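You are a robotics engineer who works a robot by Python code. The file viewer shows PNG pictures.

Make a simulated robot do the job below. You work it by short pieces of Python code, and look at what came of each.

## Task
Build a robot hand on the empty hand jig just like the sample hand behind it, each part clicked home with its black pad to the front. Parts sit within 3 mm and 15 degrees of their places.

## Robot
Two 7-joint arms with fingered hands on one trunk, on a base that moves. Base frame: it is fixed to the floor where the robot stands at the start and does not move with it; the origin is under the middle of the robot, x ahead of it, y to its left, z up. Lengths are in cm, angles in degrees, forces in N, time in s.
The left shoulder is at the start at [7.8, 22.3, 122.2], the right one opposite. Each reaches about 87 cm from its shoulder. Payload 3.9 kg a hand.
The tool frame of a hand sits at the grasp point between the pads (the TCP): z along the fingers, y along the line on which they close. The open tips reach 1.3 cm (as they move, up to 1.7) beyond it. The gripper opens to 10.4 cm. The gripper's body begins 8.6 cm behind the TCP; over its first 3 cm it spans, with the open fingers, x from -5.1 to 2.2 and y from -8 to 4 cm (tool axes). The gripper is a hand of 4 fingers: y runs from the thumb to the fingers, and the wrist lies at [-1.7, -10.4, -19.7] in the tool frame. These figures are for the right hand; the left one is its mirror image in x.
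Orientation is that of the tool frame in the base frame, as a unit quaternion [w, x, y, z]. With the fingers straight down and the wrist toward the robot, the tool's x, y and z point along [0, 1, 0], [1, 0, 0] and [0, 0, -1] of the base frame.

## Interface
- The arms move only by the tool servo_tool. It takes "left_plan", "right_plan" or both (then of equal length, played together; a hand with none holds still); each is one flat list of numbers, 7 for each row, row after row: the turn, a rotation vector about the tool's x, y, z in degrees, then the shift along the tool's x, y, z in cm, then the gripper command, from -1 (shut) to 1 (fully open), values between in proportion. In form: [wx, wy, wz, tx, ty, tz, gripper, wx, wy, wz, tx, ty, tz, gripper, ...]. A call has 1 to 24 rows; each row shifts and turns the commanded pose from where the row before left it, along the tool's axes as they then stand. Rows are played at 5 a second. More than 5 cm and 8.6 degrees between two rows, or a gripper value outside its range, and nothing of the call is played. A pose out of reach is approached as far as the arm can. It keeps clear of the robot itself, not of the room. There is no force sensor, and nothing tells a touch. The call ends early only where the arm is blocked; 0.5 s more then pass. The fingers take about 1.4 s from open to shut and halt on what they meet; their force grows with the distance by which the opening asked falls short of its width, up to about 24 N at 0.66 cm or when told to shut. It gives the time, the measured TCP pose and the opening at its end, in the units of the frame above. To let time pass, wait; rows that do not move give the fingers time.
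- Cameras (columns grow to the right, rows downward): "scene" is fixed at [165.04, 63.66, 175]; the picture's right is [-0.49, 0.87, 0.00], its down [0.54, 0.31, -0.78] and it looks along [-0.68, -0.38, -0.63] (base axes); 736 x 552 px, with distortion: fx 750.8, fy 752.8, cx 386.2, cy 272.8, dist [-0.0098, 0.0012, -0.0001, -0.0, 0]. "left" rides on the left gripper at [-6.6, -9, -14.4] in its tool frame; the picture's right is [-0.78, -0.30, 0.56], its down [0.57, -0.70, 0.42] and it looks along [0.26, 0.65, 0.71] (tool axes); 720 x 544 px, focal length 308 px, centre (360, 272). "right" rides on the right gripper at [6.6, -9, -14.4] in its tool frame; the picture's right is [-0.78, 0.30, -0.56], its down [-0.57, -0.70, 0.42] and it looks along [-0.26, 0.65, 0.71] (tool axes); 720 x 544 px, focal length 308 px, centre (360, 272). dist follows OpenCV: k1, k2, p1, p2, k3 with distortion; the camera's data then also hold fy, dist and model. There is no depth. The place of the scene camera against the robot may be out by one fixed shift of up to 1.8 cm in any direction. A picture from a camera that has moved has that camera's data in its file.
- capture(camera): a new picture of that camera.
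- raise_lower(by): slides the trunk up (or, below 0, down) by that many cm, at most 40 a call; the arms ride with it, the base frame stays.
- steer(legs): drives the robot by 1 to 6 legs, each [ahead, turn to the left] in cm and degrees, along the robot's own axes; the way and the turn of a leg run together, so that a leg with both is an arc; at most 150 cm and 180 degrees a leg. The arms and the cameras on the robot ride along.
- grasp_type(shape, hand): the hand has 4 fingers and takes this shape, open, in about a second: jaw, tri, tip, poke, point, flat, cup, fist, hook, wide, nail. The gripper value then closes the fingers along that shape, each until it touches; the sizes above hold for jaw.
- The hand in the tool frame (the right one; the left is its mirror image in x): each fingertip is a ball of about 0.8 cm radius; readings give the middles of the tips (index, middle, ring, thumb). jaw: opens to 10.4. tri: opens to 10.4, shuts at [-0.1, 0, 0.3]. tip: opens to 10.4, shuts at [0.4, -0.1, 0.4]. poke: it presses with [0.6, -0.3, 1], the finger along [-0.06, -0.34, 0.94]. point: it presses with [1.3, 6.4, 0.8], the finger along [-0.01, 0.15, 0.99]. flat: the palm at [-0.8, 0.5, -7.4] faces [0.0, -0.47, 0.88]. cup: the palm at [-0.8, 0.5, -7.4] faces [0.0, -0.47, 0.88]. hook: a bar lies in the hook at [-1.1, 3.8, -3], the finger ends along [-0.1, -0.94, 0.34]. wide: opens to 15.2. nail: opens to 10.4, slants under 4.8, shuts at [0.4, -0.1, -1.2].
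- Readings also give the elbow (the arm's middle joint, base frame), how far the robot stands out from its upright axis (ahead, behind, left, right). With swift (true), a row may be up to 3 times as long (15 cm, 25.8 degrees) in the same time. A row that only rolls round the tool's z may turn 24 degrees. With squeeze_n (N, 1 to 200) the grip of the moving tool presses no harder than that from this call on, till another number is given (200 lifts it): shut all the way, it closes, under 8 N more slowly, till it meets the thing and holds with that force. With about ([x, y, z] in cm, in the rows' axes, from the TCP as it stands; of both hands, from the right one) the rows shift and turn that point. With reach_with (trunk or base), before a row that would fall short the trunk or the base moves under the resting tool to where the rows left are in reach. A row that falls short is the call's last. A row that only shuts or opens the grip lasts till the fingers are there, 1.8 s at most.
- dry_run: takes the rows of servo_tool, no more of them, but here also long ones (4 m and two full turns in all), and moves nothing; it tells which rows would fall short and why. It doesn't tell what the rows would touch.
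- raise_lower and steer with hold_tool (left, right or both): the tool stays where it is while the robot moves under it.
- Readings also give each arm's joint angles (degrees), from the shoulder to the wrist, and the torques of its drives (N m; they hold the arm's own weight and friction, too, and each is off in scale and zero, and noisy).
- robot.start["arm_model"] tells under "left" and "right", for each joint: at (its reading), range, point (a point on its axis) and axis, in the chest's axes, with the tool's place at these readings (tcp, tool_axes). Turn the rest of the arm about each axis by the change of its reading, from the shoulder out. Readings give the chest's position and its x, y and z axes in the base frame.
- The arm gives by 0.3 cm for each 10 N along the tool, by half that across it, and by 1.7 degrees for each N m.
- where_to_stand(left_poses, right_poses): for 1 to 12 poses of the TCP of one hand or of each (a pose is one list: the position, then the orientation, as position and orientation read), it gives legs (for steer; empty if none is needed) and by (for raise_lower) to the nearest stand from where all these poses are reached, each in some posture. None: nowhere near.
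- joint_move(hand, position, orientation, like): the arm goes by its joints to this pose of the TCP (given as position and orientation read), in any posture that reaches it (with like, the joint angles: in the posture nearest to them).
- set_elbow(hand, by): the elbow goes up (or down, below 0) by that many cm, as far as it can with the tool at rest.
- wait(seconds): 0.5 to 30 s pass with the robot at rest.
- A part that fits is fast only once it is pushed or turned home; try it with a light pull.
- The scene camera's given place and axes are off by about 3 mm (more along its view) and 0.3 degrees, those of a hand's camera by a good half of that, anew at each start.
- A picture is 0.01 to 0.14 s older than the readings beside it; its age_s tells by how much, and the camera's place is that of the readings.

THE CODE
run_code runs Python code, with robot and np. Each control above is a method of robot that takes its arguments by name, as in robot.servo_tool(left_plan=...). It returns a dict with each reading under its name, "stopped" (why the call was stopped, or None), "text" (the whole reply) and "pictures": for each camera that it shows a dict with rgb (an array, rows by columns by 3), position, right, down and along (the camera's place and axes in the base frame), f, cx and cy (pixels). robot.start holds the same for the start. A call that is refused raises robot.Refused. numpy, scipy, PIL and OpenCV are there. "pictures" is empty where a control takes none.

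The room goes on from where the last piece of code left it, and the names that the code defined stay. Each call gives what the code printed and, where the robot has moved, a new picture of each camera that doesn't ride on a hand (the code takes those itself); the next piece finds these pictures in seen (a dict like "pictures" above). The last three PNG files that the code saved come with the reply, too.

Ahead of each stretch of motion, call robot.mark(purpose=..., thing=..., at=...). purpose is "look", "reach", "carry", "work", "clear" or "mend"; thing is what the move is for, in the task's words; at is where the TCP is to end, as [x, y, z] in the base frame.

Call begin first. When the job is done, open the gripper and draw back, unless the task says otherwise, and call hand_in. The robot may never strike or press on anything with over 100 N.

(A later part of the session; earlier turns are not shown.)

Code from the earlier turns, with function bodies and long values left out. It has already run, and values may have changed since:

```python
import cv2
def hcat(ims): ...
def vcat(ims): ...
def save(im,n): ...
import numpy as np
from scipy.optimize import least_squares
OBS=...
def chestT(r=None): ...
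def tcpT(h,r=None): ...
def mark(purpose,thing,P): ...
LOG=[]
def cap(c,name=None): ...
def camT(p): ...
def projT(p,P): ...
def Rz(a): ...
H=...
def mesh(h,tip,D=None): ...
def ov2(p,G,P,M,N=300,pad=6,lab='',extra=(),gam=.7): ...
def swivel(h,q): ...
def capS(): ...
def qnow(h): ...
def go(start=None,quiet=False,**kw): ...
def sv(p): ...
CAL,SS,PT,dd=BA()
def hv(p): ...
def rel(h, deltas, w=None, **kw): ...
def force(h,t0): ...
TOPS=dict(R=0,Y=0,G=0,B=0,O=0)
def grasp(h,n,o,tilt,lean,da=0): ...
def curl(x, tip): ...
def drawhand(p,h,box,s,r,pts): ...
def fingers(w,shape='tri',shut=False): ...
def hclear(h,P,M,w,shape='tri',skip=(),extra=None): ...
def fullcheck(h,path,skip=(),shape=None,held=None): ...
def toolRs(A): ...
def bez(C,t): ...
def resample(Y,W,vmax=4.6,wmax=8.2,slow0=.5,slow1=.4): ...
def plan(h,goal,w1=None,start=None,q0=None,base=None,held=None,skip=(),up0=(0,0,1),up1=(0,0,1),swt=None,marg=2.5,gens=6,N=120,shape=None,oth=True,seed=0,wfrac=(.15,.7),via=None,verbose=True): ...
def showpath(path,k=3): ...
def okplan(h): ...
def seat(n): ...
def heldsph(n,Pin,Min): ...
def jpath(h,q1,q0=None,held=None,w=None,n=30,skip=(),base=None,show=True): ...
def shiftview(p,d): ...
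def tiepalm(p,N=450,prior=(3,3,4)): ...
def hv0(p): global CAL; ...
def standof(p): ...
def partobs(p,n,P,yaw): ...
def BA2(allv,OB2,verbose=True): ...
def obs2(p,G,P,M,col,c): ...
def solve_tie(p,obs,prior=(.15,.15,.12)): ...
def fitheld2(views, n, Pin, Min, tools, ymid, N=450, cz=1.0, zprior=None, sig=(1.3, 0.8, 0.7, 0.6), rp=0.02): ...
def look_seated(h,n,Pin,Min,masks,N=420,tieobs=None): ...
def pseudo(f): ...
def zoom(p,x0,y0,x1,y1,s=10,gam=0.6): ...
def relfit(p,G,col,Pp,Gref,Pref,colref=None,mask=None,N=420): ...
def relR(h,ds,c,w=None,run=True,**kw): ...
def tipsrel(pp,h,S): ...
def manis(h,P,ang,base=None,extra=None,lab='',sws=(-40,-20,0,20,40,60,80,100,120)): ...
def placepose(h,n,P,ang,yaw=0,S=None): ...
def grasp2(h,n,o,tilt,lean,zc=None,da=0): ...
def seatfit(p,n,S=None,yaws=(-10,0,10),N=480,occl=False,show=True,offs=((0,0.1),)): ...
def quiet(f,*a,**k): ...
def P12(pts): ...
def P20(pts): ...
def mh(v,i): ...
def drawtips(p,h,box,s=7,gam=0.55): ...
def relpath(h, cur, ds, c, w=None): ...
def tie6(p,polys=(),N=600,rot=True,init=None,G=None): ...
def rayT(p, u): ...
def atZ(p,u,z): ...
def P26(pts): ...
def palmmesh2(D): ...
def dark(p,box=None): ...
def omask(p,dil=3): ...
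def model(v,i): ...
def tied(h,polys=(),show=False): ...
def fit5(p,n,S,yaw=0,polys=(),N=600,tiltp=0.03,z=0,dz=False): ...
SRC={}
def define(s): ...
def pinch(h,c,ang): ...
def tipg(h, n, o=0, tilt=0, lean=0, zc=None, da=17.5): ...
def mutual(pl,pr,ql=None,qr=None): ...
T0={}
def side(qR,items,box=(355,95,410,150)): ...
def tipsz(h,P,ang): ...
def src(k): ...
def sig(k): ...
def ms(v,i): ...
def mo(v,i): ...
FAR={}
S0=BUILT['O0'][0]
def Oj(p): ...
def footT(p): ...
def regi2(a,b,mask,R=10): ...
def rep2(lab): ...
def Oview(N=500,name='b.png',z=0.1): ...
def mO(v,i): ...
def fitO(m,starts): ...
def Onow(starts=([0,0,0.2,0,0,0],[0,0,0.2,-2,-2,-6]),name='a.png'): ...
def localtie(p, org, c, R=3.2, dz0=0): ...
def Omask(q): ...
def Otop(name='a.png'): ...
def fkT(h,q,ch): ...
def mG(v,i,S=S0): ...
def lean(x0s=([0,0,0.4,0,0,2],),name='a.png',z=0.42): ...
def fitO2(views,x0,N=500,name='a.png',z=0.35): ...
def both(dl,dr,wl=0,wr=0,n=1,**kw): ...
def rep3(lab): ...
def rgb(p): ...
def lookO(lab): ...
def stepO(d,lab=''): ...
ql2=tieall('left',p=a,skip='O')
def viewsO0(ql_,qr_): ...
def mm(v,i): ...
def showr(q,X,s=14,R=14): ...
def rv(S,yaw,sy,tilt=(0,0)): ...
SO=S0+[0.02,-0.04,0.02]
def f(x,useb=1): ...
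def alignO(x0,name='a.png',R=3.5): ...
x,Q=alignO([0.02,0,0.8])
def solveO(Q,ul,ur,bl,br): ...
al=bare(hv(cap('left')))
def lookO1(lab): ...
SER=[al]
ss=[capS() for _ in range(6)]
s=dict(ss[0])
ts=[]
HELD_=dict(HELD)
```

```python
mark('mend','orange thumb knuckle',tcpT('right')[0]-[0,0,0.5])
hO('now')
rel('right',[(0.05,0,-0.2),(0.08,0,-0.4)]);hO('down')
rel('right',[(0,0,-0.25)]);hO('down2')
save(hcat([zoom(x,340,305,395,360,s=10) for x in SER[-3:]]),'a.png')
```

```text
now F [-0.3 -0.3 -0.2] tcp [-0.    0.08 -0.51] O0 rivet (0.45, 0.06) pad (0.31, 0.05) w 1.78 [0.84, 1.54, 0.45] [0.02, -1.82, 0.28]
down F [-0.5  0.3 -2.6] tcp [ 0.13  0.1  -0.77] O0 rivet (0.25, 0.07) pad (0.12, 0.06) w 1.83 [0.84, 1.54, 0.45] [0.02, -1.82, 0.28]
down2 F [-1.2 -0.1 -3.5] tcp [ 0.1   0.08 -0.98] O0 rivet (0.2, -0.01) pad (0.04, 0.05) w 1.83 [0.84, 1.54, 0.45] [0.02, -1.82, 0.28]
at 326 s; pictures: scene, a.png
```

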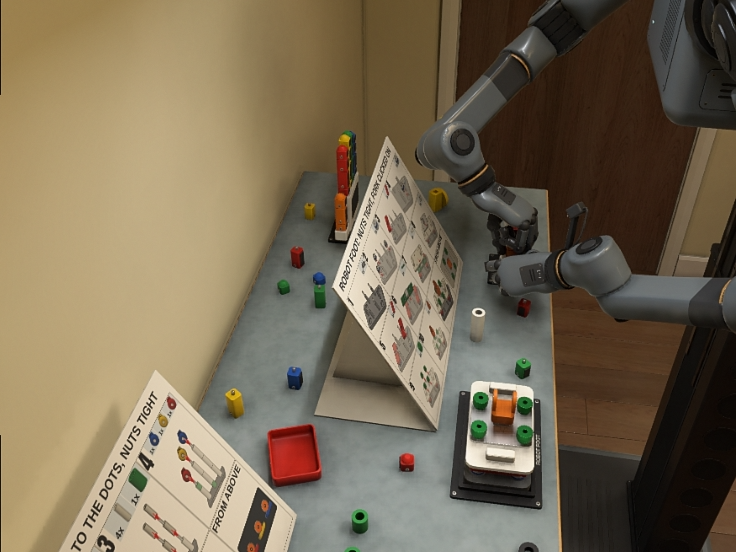

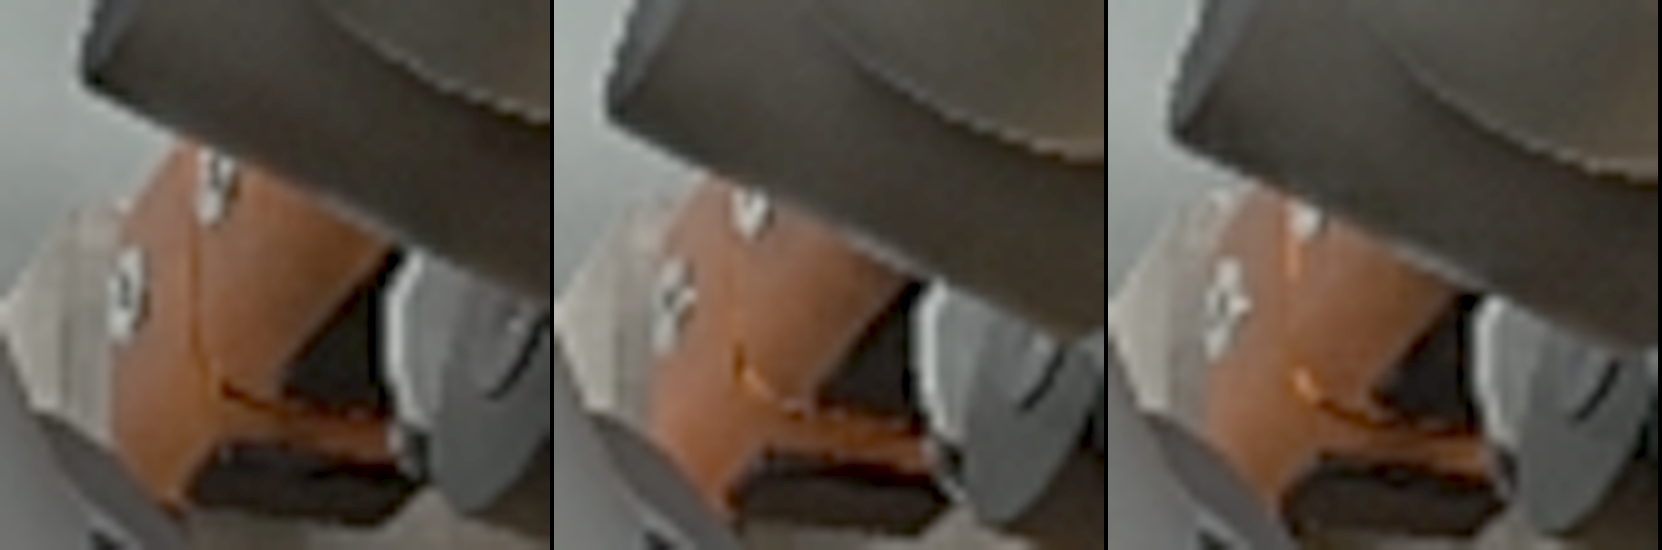

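```python
mark('work','orange thumb',tcpT('right')[0]-[0,0,0.2])
rel('right',[(0,0,0,0)]*3,squeeze_n=16);hO('firm')
for i in range(3):
    rel('right',[(0,0,-0.14)]);hO('press%d'%i)
    if force('right',T0['right'])[2]<-8.5: break
save(hcat([zoom(x,340,305,395,360,s=7) for x in SER[-4:]]),'a.png')
```

```text
firm F [-0.5 -0.  -2.4] tcp [ 0.05  0.05 -1.02] O0 rivet (-0.12, 0.01) pad (0.01, -0.03) w 1.68 [0.81, 1.37, 0.36] [-0.22, -1.54, 0.2]
press0 F [-0.3 -0.1 -4.6] tcp [ 0.06  0.13 -0.92] O0 rivet (-0.13, 0.05) pad (-0.03, -0.04) w 1.68 [0.81, 1.37, 0.36] [-0.22, -1.54, 0.2]
press1 F [-0.6  0.9 -7.8] tcp [ 0.05  0.14 -0.97] O0 rivet (-0.15, -0.02) pad (-0.03, -0.08) w 1.7 [0.81, 1.37, 0.36] [-0.22, -1.54, 0.2]
press2 F [ -0.3   1.  -10. ] tcp [ 0.15  0.25 -1.12] O0 rivet (-0.13, -0.02) pad (-0.0, -0.07) w 1.74 [0.81, 1.37, 0.36] [-0.13, -1.65, 0.19]
at 329 s; pictures: scene, a.png
```

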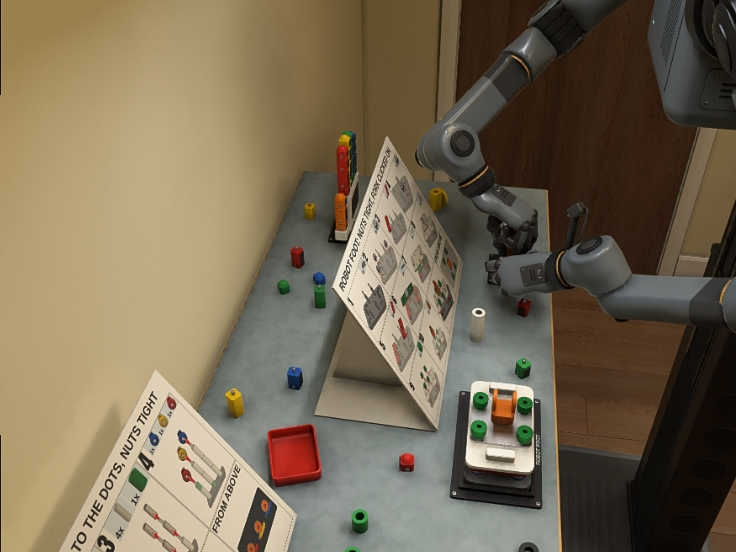

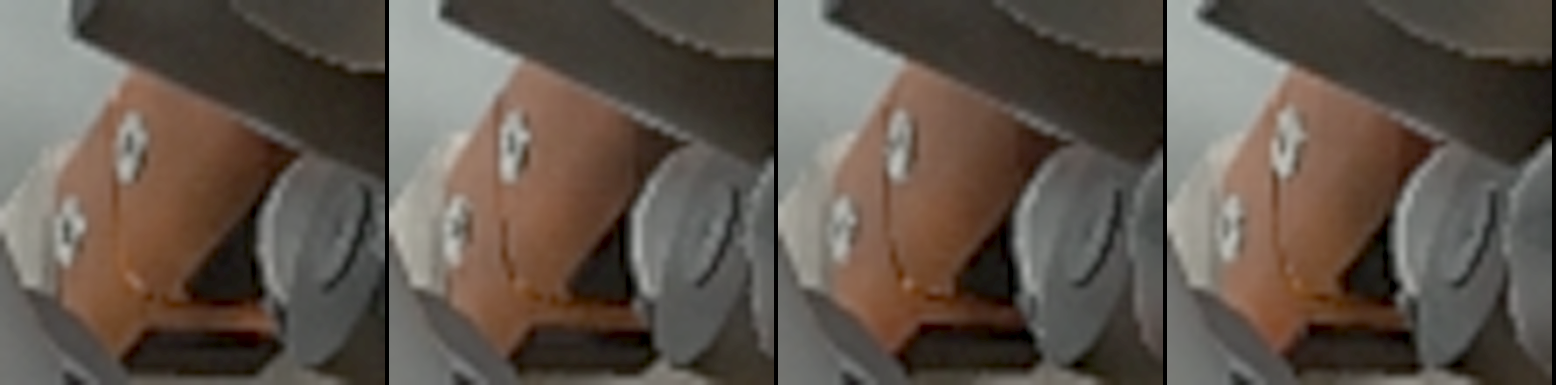

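```python
rel('right',[(0,0,0.25)]);hO('ease')
mark('clear','orange thumb',tcpT('right')[0])
rel('right',[(0,0,0.0,3.4)]);hO('open')
save(hcat([zoom(x,340,295,400,360,s=9) for x in (al,*SER[-2:])]),'a.png')
```

```text
ease F [-0.6  0.3 -7. ] tcp [-0.02  0.16 -0.99] O0 rivet (-0.09, -0.01) pad (-0.04, -0.04) w 1.74 [0.81, 1.37, 0.36] [-0.13, -1.65, 0.19]
open F [-0.6 -0.4 -0.2] tcp [ 0.16  0.16 -1.37] O0 rivet (-0.33, -0.26) pad (0.03, -0.09) w 3.55 [0.91, 2.35, 0.44] [0.0, -2.59, 0.35]
at 331 s; pictures: scene, a.png
```

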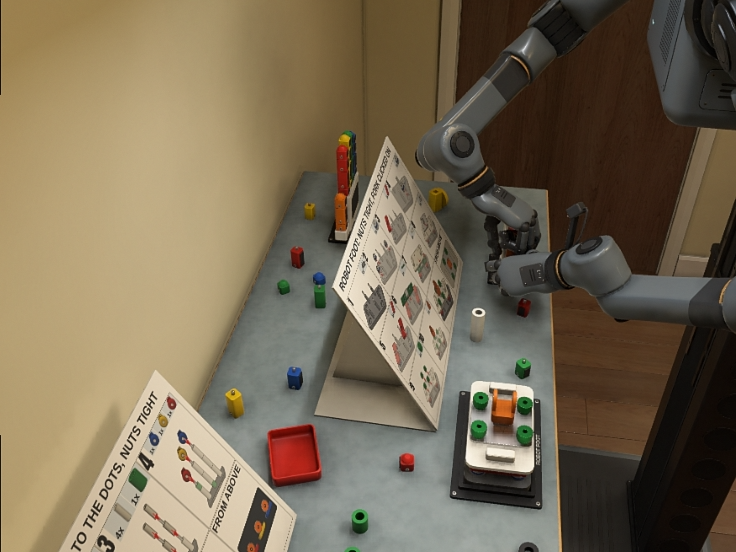

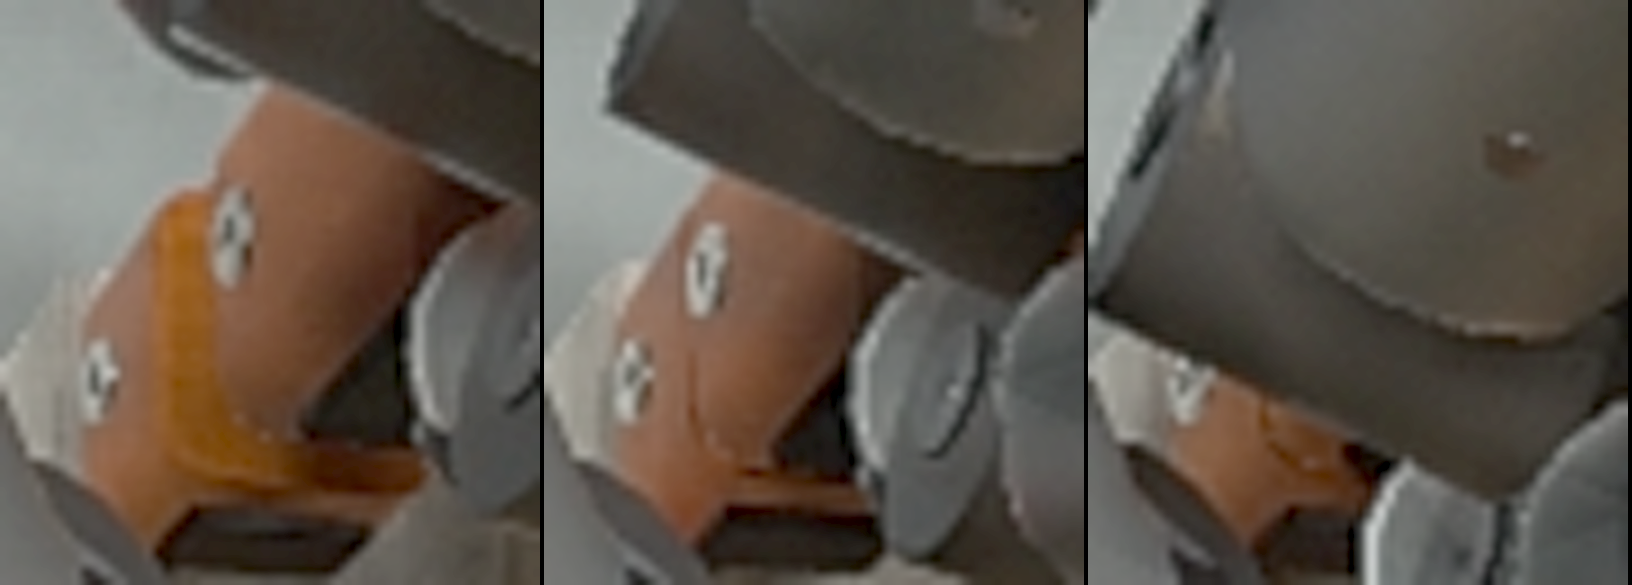

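```python
HELD.pop('right',None);H['O1']=3.6
BUILT['O0']=(S0,4.0);BUILT['O1']=(S0+[0,0,1.6],3.0);BUILT['O3']=(S0+[0,0,5.2],2.0);TOPS['O']=7.1
P,M=tcpT('right');pth=[(P+[0,0,z],M,3.4) for z in (1.0,3.0,5.2,6.5)]
print(rowclr('right',pth));fullcheck('right',pth)
mark('clear','orange thumb',pth[-1][0]);go(right=pth,quiet=True,squeeze_n=200)
a=hO('clear')
pl=hv(cap('left'));pr=hv(cap('right'))
ql4=tieall('left',p=pl,skip='O');qr4=tieall('right',p=pr,skip='O')
GT=catmesh([(mesh(H[n],n[1]=='3'),BUILT[n][0]-S0,Rz(180+BUILT[n][1])) for n in ('O0','O1','O3')])
save(hcat([ov2(bare(q),GT,SO,np.eye(3),N=800,pad=10,gam=0.6) for q in (ql4,qr4)]),'a.png')
```

```text
[0.2, 0.3, 0.8, 2.1]
 right 4 rows; ik err 0.01 comfort 25.0 end q [ 36.  34. -66.  89. -93.  90.  68.] sw 61.0 {'card': 2.9, 'strut': 5.0, 'built': 2.0, 'otherarm': 3.3}
   hand {'built': 0.02} 
clear F [ 0.4 -0.5  0.5] tcp [0.1  0.01 5.28] O0 rivet (-0.08, 0.08) pad (-0.05, 0.01) w 3.62 [0.94, 2.37, 0.33] [0.0, -2.59, 0.35]
tie [-0.16  0.37  0.23] [ 1.4  1.3 -0. ] sd [0.07 0.11 0.11] {'jfr': [-1.0, 0.3], 'R0': [-0.1, 0.3], 'Y0': [0.0, -0.3], 'G0': [-0.4, -0.3], 'B0': [0.9, -0.1], 'palm': [1.3, 0.0]} tool [ 8.12 38.33 92.14]
tie [ 0.17  0.02 -0.03] [-0.1  0.   0.1] sd [0.05 0.02 0.07] {'jbl': [0.1, -0.0], 'jbr': [-0.2, -0.0], 'R0': [-0.1, -0.0], 'Y0': [-0.0, 0.1], 'G0': [-0.1, 0.1], 'B0': [-0.1, 0.0], 'palm': [0.6, -0.2]} tool [  8.38  37.96 101.55]
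at 332 s; pictures: scene, a.png
```

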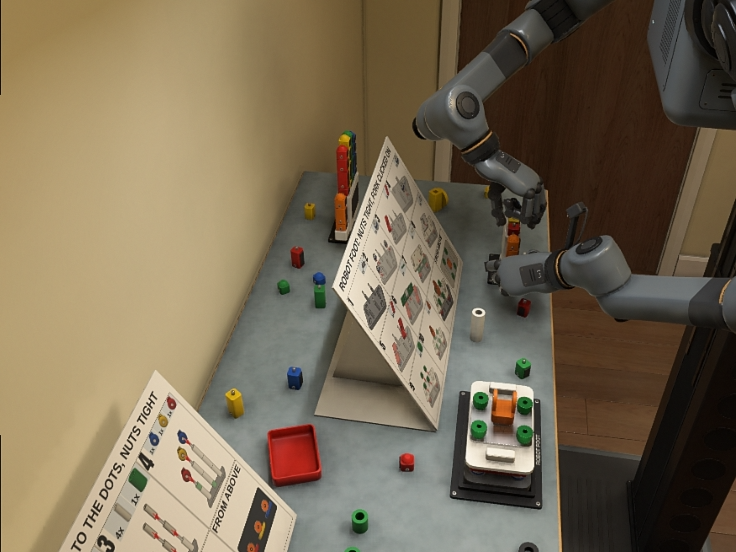

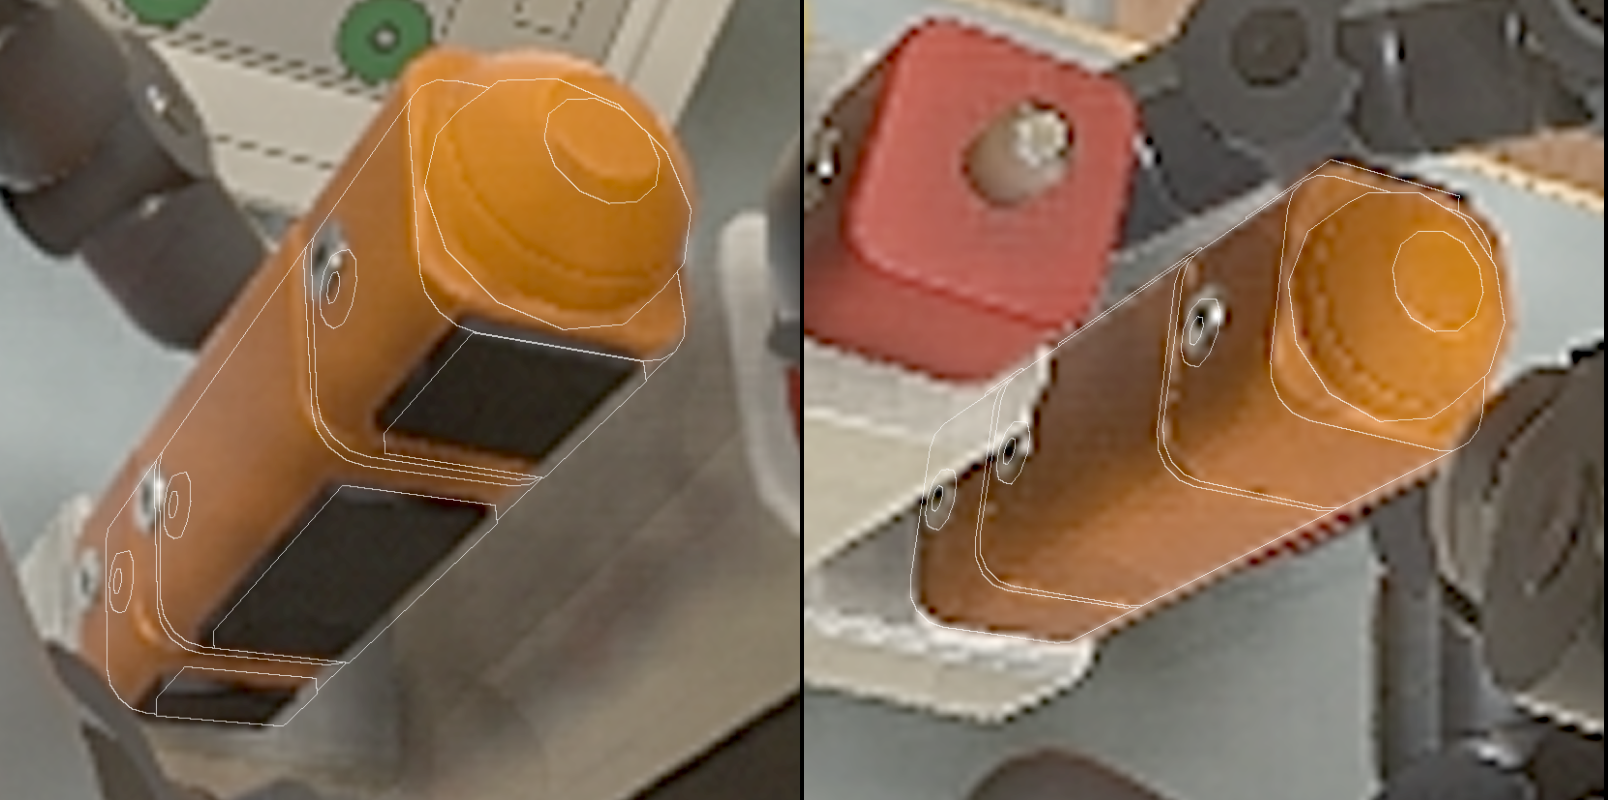

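```python
qL=dict(ql2);qL['rgb']=pl['rgb'];qL=bare(qL)
ref=np.mean([regi(ql2,qL,patch(ql2,x,0.6)) for x in (BUILT['G0'][0]+[0,0,2.2],BUILT['B0'][0]+[0,0,2.2],PT['jfl'])],0);print(ref)
qL['cx']=qL['cx']+ref[0];qL['cy']=qL['cy']+ref[1]
qR=bare(qr4)
ts=[];U={}
for nm,q,sy in (('l',qL,1),('r',qR,-1)):
    us=[];es=[]
    for n,z in (('O0',0),('O1',1.6),('O3',5.2)):
        e=projT(q,rv(SO+[0,0,z],3,sy)).ravel();u,k=findriv(q,e+([-0.6,0] if sy>0 else 0),2.5);U[n,nm]=u;us.append(u);es.append(e);print(nm,n,(u-e).round(1),round(k))
    ts.append(rivtile(q,us,es))
for n,z in (('O0',0),('O1',1.6),('O3',5.2)):
    f=lambda x:np.r_[np.concatenate([(projT(q,rv(SO+[0,0,z]+x[:3],x[3],sy)).ravel()-U[n,nm])/0.3 for nm,q,sy in (('l',qL,1),('r',qR,-1))]),(x[3]-3)/6]
    s=least_squares(f,[0,0,0,3]);print(n,s.x.round(2))
save(hcat(ts+[ov2(qL,GT,SO,np.eye(3),N=620,pad=10,gam=0.6)]),'a.png')
```

```text
[-3.7   1.22]
l O0 [-3.   2.3] -12
l O1 [-3.1  2.4] -24
l O3 [-3.9  1.3] -45
r O0 [-0.9  0.6] 33
r O1 [0. 0.] 38
r O3 [ 0.6 -1.6] 17
O0 [-0.03  0.06 -0.36  1.48]
O1 [-0.06  0.09 -0.23  2.04]
O3 [-0.09  0.11 -0.18 -2.98]
at 332 s; pictures: a.png
```

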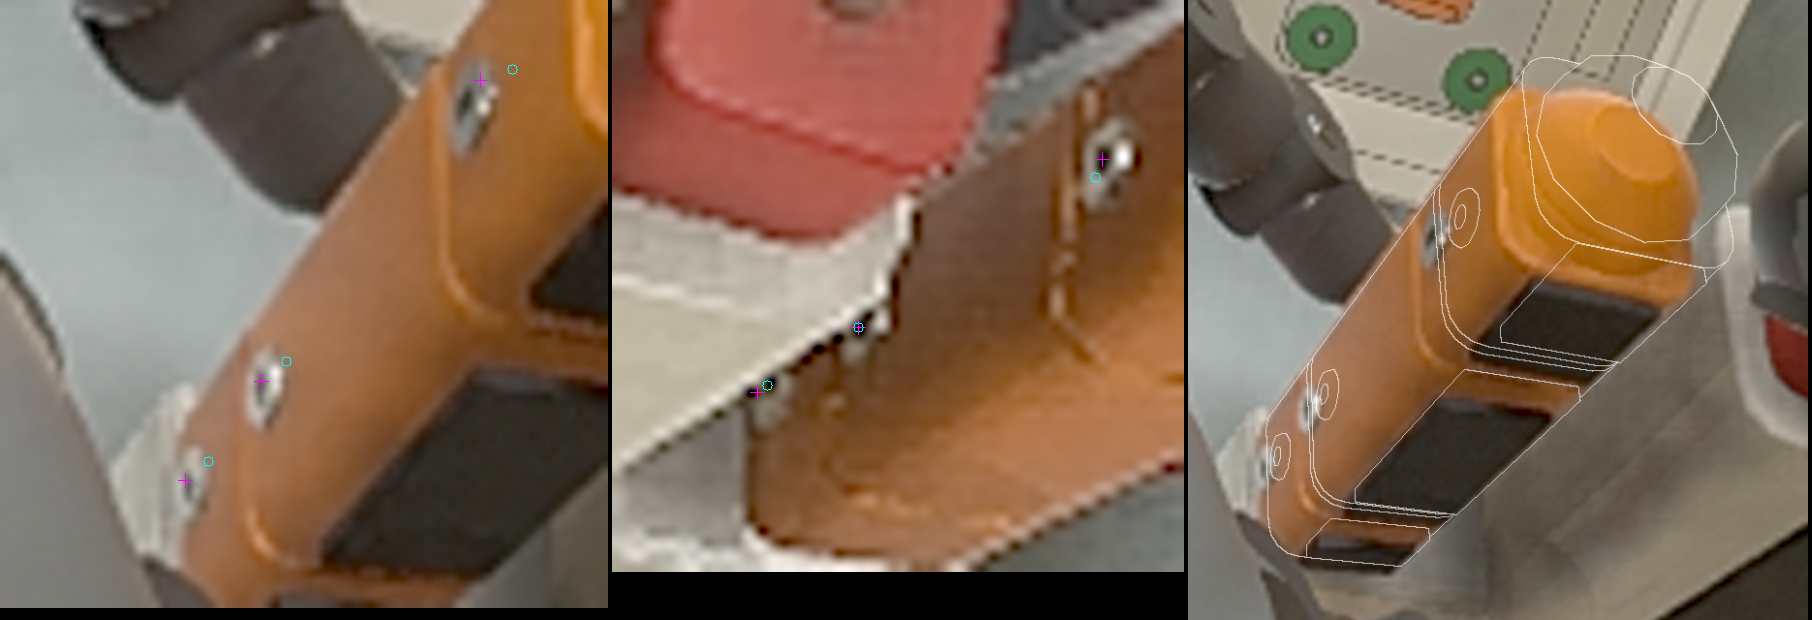

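```python
qL=bare(dict(Q[0]));qL['rgb']=pl['rgb']
ref=np.mean([regi(bare(Q[0]),qL,patch(Q[0],x,0.6)) for x in (BUILT['G0'][0]+[0,0,2.2],BUILT['B0'][0]+[0,0,2.2],PT['jfl'])],0);print(ref)
qL['cx']=qL['cx']+ref[0]-1.0;qL['cy']=qL['cy']+ref[1]+0.1
ts=[]
us=[];es=[]
for n,z in (('O0',0),('O1',1.6),('O3',5.2)):
    e=projT(qL,rv(SO+[0,0,z],4,1)).ravel();u,k=findriv(qL,e,3);us.append(u);es.append(e);dz=(projT(qL,rv(SO+[0,0,z+0.1],4,1)).ravel()-e)*10;d=u-e;print(n,d.round(1),round(k),round(d@dz/(dz@dz),2),round(d@[dz[1],-dz[0]]/(dz@dz),2))
save(hcat([rivtile(qL,us,es),ov2(qL,GT,SO,np.eye(3),N=800,pad=10,gam=0.6)]),'a.png')
```

```text
[-0.25  0.1 ]
O0 [-0.8  0.6] 14 -0.12 0.03
O1 [-0.7 -0.1] 13 -0.03 0.06
O3 [-0.7 -1.5] 16 0.05 0.1
at 332 s; pictures: a.png
```

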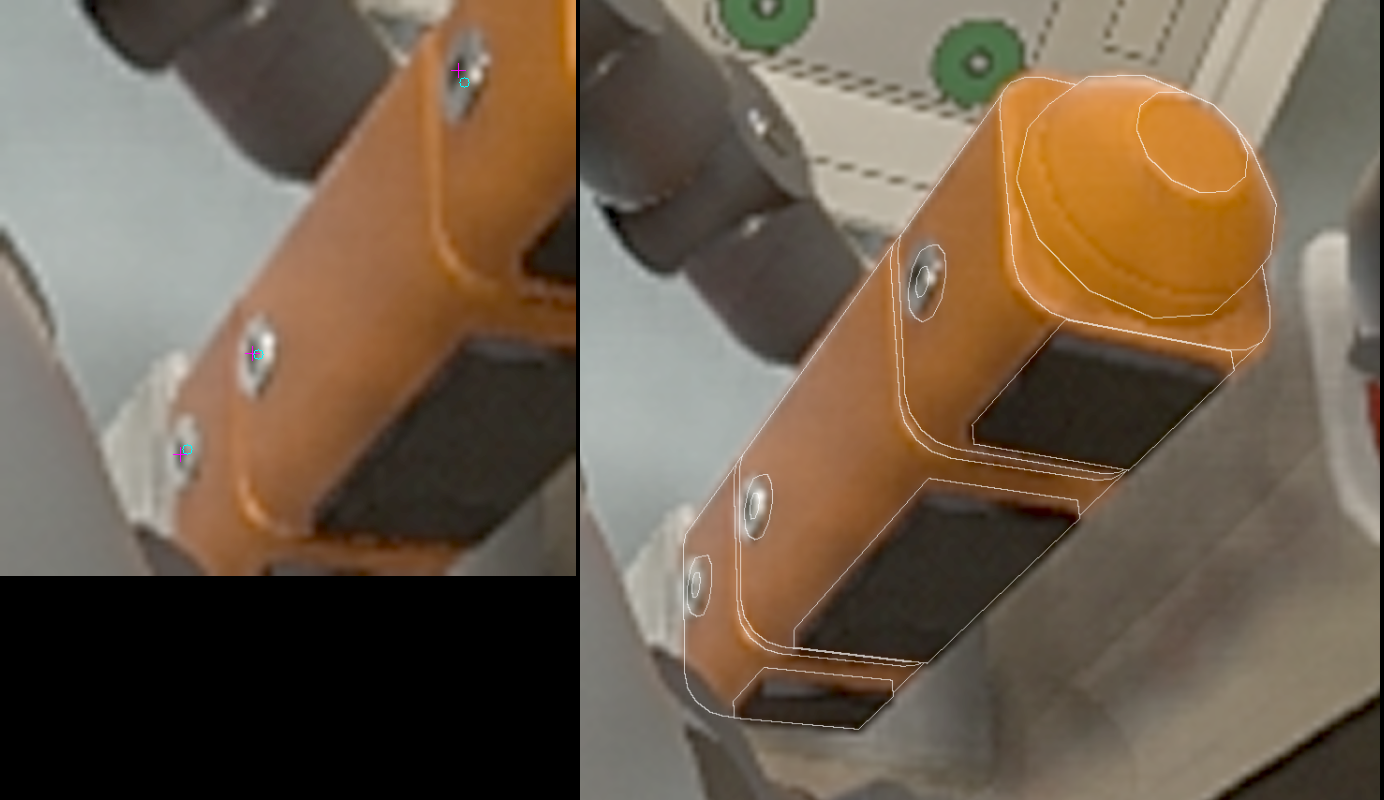

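```python
BUILT['O0']=(S0,5.0);BUILT['O1']=(S0+[0,0,1.6],2.0);BUILT['O3']=(S0+[0,0,5.2],0.0)
def fsrc(n):
    s=SRC[n];i=s.find('def '+n+'(');j=s.find('\ndef ',i+4);return s[i:j if j>0 else None].rstrip()
for n in ['qat','drvclear','simcheck','jm','leave','carryplan','see','descend','tipg','shut','gripfit','lower']: print(fsrc(n))
```

```text
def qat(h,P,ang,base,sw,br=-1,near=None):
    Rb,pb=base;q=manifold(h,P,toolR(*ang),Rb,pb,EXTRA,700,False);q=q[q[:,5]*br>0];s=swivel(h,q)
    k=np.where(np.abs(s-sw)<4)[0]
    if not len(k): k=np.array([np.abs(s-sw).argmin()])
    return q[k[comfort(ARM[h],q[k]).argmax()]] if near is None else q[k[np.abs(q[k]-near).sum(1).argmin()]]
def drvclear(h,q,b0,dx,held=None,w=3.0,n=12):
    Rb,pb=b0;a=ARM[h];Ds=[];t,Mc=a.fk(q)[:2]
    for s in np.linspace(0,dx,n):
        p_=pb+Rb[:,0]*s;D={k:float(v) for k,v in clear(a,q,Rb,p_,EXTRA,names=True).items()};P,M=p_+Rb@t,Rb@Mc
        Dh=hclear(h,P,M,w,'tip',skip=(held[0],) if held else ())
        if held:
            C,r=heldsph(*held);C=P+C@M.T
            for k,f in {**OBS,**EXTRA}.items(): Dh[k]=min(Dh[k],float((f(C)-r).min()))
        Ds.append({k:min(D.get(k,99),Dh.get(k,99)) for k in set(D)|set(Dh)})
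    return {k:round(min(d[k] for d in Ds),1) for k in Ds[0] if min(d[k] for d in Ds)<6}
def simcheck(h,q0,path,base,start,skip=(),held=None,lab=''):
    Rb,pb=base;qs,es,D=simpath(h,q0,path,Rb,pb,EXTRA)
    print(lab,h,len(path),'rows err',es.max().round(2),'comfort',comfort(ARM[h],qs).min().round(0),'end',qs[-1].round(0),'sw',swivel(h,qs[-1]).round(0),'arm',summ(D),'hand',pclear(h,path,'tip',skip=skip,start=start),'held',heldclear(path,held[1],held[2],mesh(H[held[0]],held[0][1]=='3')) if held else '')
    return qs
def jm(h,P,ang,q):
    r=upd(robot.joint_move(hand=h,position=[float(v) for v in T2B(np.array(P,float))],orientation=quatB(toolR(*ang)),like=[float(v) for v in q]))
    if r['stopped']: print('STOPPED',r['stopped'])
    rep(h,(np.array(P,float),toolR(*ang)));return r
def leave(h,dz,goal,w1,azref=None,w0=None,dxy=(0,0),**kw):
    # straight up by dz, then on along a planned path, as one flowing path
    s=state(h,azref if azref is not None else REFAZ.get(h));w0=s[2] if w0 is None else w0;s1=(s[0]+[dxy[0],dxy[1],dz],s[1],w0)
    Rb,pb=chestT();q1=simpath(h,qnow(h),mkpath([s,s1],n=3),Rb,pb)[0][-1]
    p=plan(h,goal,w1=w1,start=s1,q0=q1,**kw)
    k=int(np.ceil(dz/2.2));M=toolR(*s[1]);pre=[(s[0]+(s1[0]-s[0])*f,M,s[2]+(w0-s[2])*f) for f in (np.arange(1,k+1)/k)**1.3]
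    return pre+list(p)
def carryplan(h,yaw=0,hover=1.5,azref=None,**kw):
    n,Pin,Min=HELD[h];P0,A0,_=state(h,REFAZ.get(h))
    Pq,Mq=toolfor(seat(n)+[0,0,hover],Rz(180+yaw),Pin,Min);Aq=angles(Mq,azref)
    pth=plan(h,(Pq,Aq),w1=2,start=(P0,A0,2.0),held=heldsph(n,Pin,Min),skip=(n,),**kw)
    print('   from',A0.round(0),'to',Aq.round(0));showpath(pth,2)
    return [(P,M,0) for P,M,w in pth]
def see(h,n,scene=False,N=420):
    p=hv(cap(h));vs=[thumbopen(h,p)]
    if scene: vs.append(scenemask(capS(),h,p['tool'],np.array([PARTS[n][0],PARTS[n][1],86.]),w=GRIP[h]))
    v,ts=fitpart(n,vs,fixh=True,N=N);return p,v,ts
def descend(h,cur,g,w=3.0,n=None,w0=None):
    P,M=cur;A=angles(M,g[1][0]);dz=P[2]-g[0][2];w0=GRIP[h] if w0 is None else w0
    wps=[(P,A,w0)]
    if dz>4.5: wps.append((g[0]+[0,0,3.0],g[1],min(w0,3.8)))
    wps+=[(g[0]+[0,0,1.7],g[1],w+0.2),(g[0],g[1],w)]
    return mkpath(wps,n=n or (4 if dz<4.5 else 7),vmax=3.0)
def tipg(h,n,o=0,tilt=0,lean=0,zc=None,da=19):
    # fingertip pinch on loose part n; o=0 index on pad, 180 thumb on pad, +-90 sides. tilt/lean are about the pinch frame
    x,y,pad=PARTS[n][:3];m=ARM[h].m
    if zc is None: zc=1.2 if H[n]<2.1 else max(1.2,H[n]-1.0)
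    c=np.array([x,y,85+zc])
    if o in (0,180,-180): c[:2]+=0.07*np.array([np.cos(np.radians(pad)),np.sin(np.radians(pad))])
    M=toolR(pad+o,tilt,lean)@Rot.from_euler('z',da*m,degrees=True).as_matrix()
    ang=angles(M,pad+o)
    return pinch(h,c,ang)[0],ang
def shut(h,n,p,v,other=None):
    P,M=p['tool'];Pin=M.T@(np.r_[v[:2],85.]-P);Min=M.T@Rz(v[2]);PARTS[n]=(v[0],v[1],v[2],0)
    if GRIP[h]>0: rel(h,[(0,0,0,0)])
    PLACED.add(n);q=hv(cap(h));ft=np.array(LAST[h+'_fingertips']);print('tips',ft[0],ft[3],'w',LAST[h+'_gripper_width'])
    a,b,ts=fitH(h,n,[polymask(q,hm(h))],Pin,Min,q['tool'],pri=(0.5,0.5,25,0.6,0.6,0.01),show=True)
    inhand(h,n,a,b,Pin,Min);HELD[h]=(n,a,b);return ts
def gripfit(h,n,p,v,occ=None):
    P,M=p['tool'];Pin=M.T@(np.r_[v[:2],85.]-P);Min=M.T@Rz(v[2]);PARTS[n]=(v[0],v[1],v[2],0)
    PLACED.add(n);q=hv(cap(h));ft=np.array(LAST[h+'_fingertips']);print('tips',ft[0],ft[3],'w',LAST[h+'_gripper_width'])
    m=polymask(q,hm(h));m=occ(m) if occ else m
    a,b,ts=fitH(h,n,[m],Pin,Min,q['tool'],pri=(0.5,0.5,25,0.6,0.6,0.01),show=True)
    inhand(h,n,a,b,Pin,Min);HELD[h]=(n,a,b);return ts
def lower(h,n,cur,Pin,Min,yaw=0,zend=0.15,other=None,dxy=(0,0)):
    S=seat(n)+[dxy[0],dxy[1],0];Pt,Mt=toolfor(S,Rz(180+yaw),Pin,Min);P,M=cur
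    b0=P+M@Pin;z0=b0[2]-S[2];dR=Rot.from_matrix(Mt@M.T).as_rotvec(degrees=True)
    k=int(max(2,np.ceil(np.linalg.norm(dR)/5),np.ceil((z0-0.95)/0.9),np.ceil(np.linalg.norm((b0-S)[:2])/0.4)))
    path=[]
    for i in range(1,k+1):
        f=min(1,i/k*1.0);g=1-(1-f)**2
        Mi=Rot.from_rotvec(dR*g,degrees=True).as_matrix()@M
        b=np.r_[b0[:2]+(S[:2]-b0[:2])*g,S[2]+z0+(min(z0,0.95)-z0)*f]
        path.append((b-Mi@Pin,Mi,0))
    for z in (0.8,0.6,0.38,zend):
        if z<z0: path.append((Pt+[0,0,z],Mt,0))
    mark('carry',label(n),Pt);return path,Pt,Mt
at 332 s; pictures: none, as the robot has not moved
```

```python
for n in ['tsearch','baseAt','pinchat','pairclr','inhand','dry2']: print(fsrc(n))
print({k:len(v) for k,v in FAR.items()});print(FAR['Y1','left'][:2])
print(OBS if len(str(OBS))<1500 else str(OBS)[:1500])
```

```text
    t=re.sub(r'(left|right) fingertips[^\n]*','',t);print('dry:',t.replace('\n',' | ')[:600]);return 'fall short' not in t
{('Y1', 'left'): 3, ('B1', 'left'): 3, ('G1', 'left'): 4, ('R1', 'left'): 2, ('G1', 'right'): 4, ('R1', 'right'): 4}
[{'sc': np.float64(5.56), 'o': 0, 't': -12, 'l': 8, 'P': array([49.59, 72.5 , 88.58]), 'ang': array([-17.35, -13.92,   3.7 ]), 'q': array([-12.97,  34.86, -15.27,  73.42, -79.57,  11.7 , 103.01]), 'sw': np.float64(55.99519325993133), 'c': np.float64(3.6299609777080177), 'ch': 3.5330400486793536, 'k': 'wall', 'cf': np.float64(53.03157445933842), 'br': 1, 'ka': 'wall'}, {'sc': np.float64(5.047292210410453), 'o': 0, 't': -12, 'l': 0, 'P': array([49.62, 72.54, 88.53]), 'ang': array([-17.35, -11.36,  -3.88]), 'q': array([  20.75,   66.54,  -69.45,   73.92, -126.94,   -9.28, -155.01]), 'sw': np.float64(118.11736565356404), 'c': np.float64(2.9083022150463704), 'ch': 2.9083022150463633, 'k': 'wall', 'cf': np.float64(16.98737494205102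), 'br': -1, 'ka': 'wall'}]
{'table': <function <lambda> at 0x7f999b797b00>, 'wall': <function <lambda> at 0x7f999b7b0ae0>, 'card': <function setcard.<locals>.<lambda> at 0x7f999cb42e80>, 'strut': <function setcard.<locals>.<lambda> at 0x7f999b7b0400>, 'card2': <function <lambda> at 0x7f999b7b0040>, 'sample': <function <lambda> at 0x7f999a472520>, 'foot': <function <lambda> at 0x7f999a470d60>, 'tubes': <function <lambda> at 0x7f999a473380>, 'rods': <function <lambda> at 0x7f999a471a80>}
at 332 s; pictures: none, as the robot has not moved
```

```python
define('''
def placeopts(n,h,base=None,opts=(0,180),tl=((-5,0),),zc=None,ns=260,show=True,hover=0):
    Rb,pb=base or chestT();a=ARM[h];out=[]
    zc=zc or (1.2 if H[n]<2.1 else max(1.2,H[n]-1.0))
    for o in opts:
        for t,l in tl:
            P,ang=pinchat(h,seat(n)+[-0.07,0,zc+hover],180,o,t,l);M=toolR(*ang)
            D=hclear(h,P,M,2.0,'tip',skip=(n,));D.pop('table');k=min(D,key=D.get)
            q=manifold(h,P,M,Rb,pb,EXTRA,ns,False)
            if not len(q): continue
            Da=clear(a,q,Rb,pb,EXTRA,names=True);c=np.min([v for k_,v in Da.items() if k_!='table'],0);cf=comfort(a,q);sw=swivel(h,q)
            for br in (-1,1):
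                m=np.where((q[:,5]*br>0)&(c>1.5)&(cf>8))[0]
                if len(m):
                    j=m[(np.minimum(c[m],6)+np.minimum(cf[m],30)*0.1).argmax()];out.append(dict(o=o,t=t,l=l,br=br,P=P,ang=ang,q=q[j],c=c[j],sw=sw[j],ch=D[k]))
                    if show: print(n,h[0],'o%d%s t%d l%d az%.0f sw %.0f..%.0f best %.0f arm %.1f hand %.1f%s cf%.0f'%(o,'-+'[br>0],t,l,ang[0],sw[m].min(),sw[m].max(),sw[j],c[j],D[k],k[:2],cf[j]),q[j].round(0))
    return out
''')
for n in ('Y1','B1'):
    for h in ('left','right'): placeopts(n,h)
print(qnow('left').round(0),qnow('right').round(0),swivel('left',qnow('left')),swivel('right',qnow('right')))
for k,v in FAR.items():
    for d in v: print(k,'o%d%s t%d l%d az%.0f sw%.0f arm %.1f%s hand %.1f%s cf%.0f'%(d['o'],'-+'[d['br']>0],d['t'],d['l'],d['ang'][0],d['sw'],d['c'],d['ka'][:2],d['ch'],d['k'][:2],d['cf']),d['q'].round(0))
```

```text
Y1 l o0- t-5 l0 az199 sw 20..176 best 96 arm 5.5 hand 1.9bu cf43 [ 71.  20. -95.  95. 115. -60. -85.]
Y1 l o0+ t-5 l0 az199 sw 27..130 best 108 arm 5.5 hand 1.9bu cf30 [  80.   16. -117.   77.  -36.   53.   64.]
Y1 l o180- t-5 l0 az379 sw -21..88 best -11 arm 5.6 hand 2.0bu cf22 [-10.   2. -75.  98. -50. -93.  91.]
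Y1 l o180+ t-5 l0 az379 sw -20..116 best -13 arm 5.5 hand 2.0bu cf24 [ -13.    2.  -62.  115.  130.   91. -110.]
Y1 r o0- t-5 l0 az161 sw 48..138 best 123 arm 5.5 hand 1.9bu cf31 [  84.   42. -115.  113.  127.  -51. -107.]
Y1 r o0+ t-5 l0 az161 sw 47..133 best 79 arm 5.5 hand 1.9bu cf34 [ 45.  47. -78.  93. -80.  81.  66.]
Y1 r o180- t-5 l0 az341 sw -29..81 best -16 arm 5.6 hand 2.0bu cf21 [-35.  22. -53. 123. -53. -67.  74.]
Y1 r o180+ t-5 l0 az341 sw 99..160 best 121 arm 5.6 hand 2.0bu cf19 [  91.   14. -128.  125. -143.   87.  -13.]
B1 l o0- t-5 l0 az199 sw 17..127 best 71 arm 4.8 hand 1.3bu cf33 [ 56.  10. -81.  85.  98. -73. -82.]
B1 l o0+ t-5 l0 az199 sw 10..134 best 101 arm 4.8 hand 1.3bu cf30 [  76.    7. -112.   65.  -39.   58.   66.]
B1 l o180- t-5 l0 az379 sw -17..87 best -4 arm 4.9 hand 1.3bu cf18 [ -1.  -5. -80.  87. -43. -97.  98.]
B1 l o180+ t-5 l0 az379 sw -17..112 best 89 arm 4.9 hand 1.3bu cf15 [  72.   -6. -102.   88. -142.  100.  -40.]
B1 r o0- t-5 l0 az161 sw 50..152 best 125 arm 4.8 hand 1.3bu cf30 [  82.   49. -117.  114.  125.  -52. -111.]
B1 r o0+ t-5 l0 az161 sw 51..134 best 103 arm 4.8 hand 1.3bu cf44 [  61.   54. -103.   95.  -65.   67.   55.]
B1 r o180- t-5 l0 az341 sw -27..87 best -16 arm 4.9 hand 1.3bu cf19 [-45.  19. -42. 125. -50. -55.  66.]
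B1 r o180+ t-5 l0 az341 sw 134..139 best 134 arm 4.9 hand 1.3bu cf11 [  92.   16. -136.  128. -149.   85.   -7.]
[-25.  26. -51.  92. -74. -14. 156.] [ 36.  34. -66.  90. -93.  89.  68.] -3.5370081872003203 61.291750160560724
('Y1', 'left') o0+ t-12 l8 az-17 sw56 arm 3.6wa hand 3.5wa cf53 [-13.  35. -15.  73. -80.  12. 103.]
('Y1', 'left') o0- t-12 l0 az-17 sw118 arm 2.9wa hand 2.9wa cf17 [  21.   67.  -69.   74. -127.   -9. -155.]
('Y1', 'left') o180- t18 l-15 az162 sw130 arm 1.3wa hand 1.3wa cf28 [  65.   50. -119.   87.   81.  -50. -138.]
('B1', 'left') o0+ t6 l0 az197 sw131 arm 2.5wa hand 1.8st cf21 [  62.   45. -126.   64.  -41.   53.   20.]
('B1', 'left') o0- t6 l0 az197 sw149 arm 2.5wa hand 1.8st cf20 [  71.   41. -127.   80.  135.  -46. -142.]
('B1', 'left') o180+ t18 l15 az377 sw131 arm 0.9ca hand 1.1ca cf26 [  67.   42. -121.   88. -137.   59.  -72.]
('G1', 'left') o180+ t0 l-8 az119 sw96 arm 3.9sa hand 2.5lo cf29 [  59.    9. -102.   52. -107.   86.    9.]
('G1', 'left') o0+ t6 l-15 az-60 sw115 arm 3.6ca hand 2.4lo cf25 [  62.   38. -122.   78.  -28.    7.  116.]
('G1', 'left') o0- t-12 l-15 az-60 sw142 arm 3.4ca hand 2.9lo cf20 [  67.   34. -127.   72. -132.  -22. -127.]
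('G1', 'left') o180- t0 l0 az119 sw150 arm 2.6ca hand 2.5lo cf7 [  82.   -6. -137.   67.  122.  -64. -165.]
('R1', 'left') o180+ t0 l-15 az360 sw104 arm 2.7wa hand 2.6wa cf7 [  61.   21. -103.   73. -157.   41.  -66.]
('R1', 'left') o180- t12 l-15 az360 sw108 arm 1.2wa hand 1.2wa cf25 [  66.   19. -122.   77.   31.  -34.  124.]
('G1', 'right') o180- t0 l15 az81 sw79 arm 3.8ca hand 2.6lo cf46 [ 46.  23. -86.  76.  84. -37. -28.]
('G1', 'right') o0+ t12 l0 az-98 sw73 arm 4.3st hand 2.2lo cf21 [  50.   -2.  -80.   43. -130.   88.  -22.]
('G1', 'right') o180+ t12 l8 az82 sw125 arm 3.5ca hand 2.9lo cf10 [  76.   11. -137.   66.  -17.   10.  110.]
('G1', 'right') o0- t18 l-8 az-98 sw163 arm 2.0wa hand 2.0lo cf4 [  86.  -19. -143.   55.  138.  -56.  162.]
('R1', 'right') o180+ t0 l0 az322 sw109 arm 2.6sa hand 2.6sa cf23 [  65.   17. -109.   70. -141.   70.  -48.]
('R1', 'right') o180- t12 l0 az322 sw116 arm 1.2ca hand 2.0wa cf21 [  71.   18. -126.   84.   50.  -58.  145.]
('R1', 'right') o0- t18 l-15 az141 sw114 arm 2.1sa hand 2.1sa cf42 [  62.   33. -105.   79.  113.  -29. -111.]
('R1', 'right') o0+ t18 l-15 az141 sw93 arm 2.1sa hand 2.1sa cf52 [ 50.  33. -95.  58. -57.  40.  41.]
at 332 s; pictures: none, as the robot has not moved
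```

```python
FB=baseAt(22.2);print(chestT()[1],FB[1])
for n,h in (('Y1','left'),('R1','right')):
    FAR[n,h]=tsearch(n,h,FB,opts=(0,180),tilts=(-12,-6,0),leans=(-15,-8,0,8,15),ns=60,top=4)
placeopts('R1','right');placeopts('R1','left');placeopts('G1','right');placeopts('G1','left');
```

```text
[-20.76  41.49 146.04] [  1.43  40.8  146.04]
Y1 l o0- t-6 l8 az-17 sw88 arm 2.9wa hand 2.9wa cf65 [  1.  57. -51.  79. -47.  -9. 101.]
Y1 l o0+ t-6 l8 az-17 sw70 arm 2.9wa hand 2.9wa cf22 [  -8.   46.  -22.   77. -116.   13.  150.]
R1 r o180+ t0 l-8 az322 sw114 arm 3.2wa hand 3.1lo cf31 [  67.    9. -113.   62. -133.   73.  -53.]
R1 r o0- t-5 l0 az161 sw 43..139 best 72 arm 5.2 hand 1.6bu cf31 [ 41.  43. -72. 113.  93. -83. -92.]
R1 r o0+ t-5 l0 az161 sw 41..134 best 99 arm 5.2 hand 1.6bu cf43 [  65.   43. -104.   92.  -62.   64.   62.]
R1 r o180- t-5 l0 az341 sw -26..85 best -10 arm 5.3 hand 1.7bu cf24 [-26.  24. -61. 120. -51. -75.  81.]
R1 r o180+ t-5 l0 az341 sw -36..138 best 114 arm 5.3 hand 1.7bu cf21 [  88.   14. -124.  122. -143.   90.  -17.]
R1 l o0- t-5 l0 az199 sw 22..173 best 71 arm 5.2 hand 1.6bu cf40 [ 51.  24. -79.  99.  96. -75. -82.]
R1 l o0+ t-5 l0 az199 sw 26..126 best 100 arm 5.1 hand 1.6bu cf38 [  73.   22. -109.   79.  -49.   57.   68.]
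R1 l o180- t-5 l0 az379 sw -19..12 best -11 arm 5.3 hand 1.7bu cf24 [-12.   6. -74. 102. -51. -91.  90.]
R1 l o180+ t-5 l0 az379 sw -20..134 best -13 arm 5.3 hand 1.7bu cf25 [ -15.    7.  -60.  118.  131.   90. -111.]
G1 r o0- t-5 l0 az161 sw 47..143 best 124 arm 5.4 hand 1.8bu cf30 [  83.   46. -116.  114.  126.  -52. -109.]
G1 r o0+ t-5 l0 az161 sw 48..132 best 83 arm 5.4 hand 1.8bu cf35 [ 45.  51. -80.  94. -79.  80.  63.]
G1 r o180- t-5 l0 az341 sw -29..89 best -15 arm 5.4 hand 1.8bu cf19 [-39.  22. -49. 125. -51. -62.  72.]
G1 r o180+ t-5 l0 az341 sw 108..151 best 125 arm 5.4 hand 1.8bu cf16 [  91.   17. -131.  127. -146.   87.  -11.]
G1 l o0- t-5 l0 az199 sw 22..132 best 81 arm 5.4 hand 1.8bu cf39 [ 61.  16. -86.  91. 104. -68. -82.]
G1 l o0+ t-5 l0 az199 sw 19..134 best 108 arm 5.4 hand 1.8bu cf30 [  80.   11. -117.   73.  -34.   54.   64.]
G1 l o180- t-5 l0 az379 sw -18..88 best -7 arm 5.4 hand 1.8bu cf20 [ -5.  -1. -78.  93. -47. -95.  94.]
G1 l o180+ t-5 l0 az379 sw -17..124 best -10 arm 5.1 hand 1.8bu cf22 [ -10.   -1.  -64.  110.  130.   93. -108.]
at 332 s; pictures: none, as the robot has not moved
```

```python
define('''
def farplan(h,n,d,up,ang_up=None,swt=None,base=None,marg=2.5,seed=0):
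    # from 3 cm over the grasp up to the pose in which the hand rides during the drive (far base)
    base=base or FB;Rb,pb=base;P,ang=d['P'],d['ang']
    q1=simpath(h,d['q'],mkpath([(P,ang,3.),(P+[0,0,3.],ang,3.)],n=3),Rb,pb)[0][-1]
    au=ang if ang_up is None else np.array(ang_up,float)
    p=plan(h,(np.array(up,float),au),w1=3.2,start=(P+[0,0,3.],ang,3.2),q0=q1,base=base,oth=False,skip=(n,),swt=swt,marg=marg,seed=seed)
    qs=simpath(h,q1,p,Rb,pb)[0];q=qs[-1];pre=np.array(up,float)-(pb-chestT()[1])
    print('  pre',pre.round(1),au.round(0),'q',q.round(0),'sw',swivel(h,q).round(0),'drive',drvclear(h,q,chestT(),22.3))
    return dict(pre=pre,ang=au,q=q,path=p,q1=q1)
''')
dY=FAR['Y1','left'][0];dR=FAR['R1','right'][0]
fY=farplan('left','Y1',dY,(48.5,78,103));showpath(fY['path'],2)
fR=farplan('right','R1',dR,(47.5,35,117));showpath(fR['path'],2)
```

```text
plan left 5 rows cost 7.5 {'err': 0.01, 'arm': 2.3, 'hand': 0.33, 'handmin': 2.76, 'comfort': 39.0, 'sw': 112.0, 'len': 16.0} [ -3.  89. -48. 104. -36. -10. 109.]
  pre [ 26.3  78.7 103. ] [-17.  -8.   6.] q [ -3.  89. -48. 104. -36. -10. 109.] sw 112.0 drive {'wall': 3.9, 'card': 2.9}
(50,74,93|-16,-8,6) > (50,79,99|-12,-7,5) > (48,78,103|-17,-8,6)
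plan right 8 rows cost 9.1 {'err': 0.01, 'arm': 2.7, 'hand': 1.12, 'handmin': 3.33, 'comfort': 22.0, 'sw': 115.0, 'len': 26.0} [  98.   35.  -99.  104. -112.   93.  -55.]
  pre [ 25.3  35.7 117. ] [322.  -3.  -8.] q [  98.   35.  -99.  104. -112.   93.  -55.] sw 115.0 drive {'wall': 4.0, 'card': 3.8}
(48,34,97|-39,-3,-7) > (48,35,105|-39,-3,-7) > (48,35,113|-39,-3,-7) > (48,35,117|-38,-3,-8)
at 332 s; pictures: none, as the robot has not moved
```

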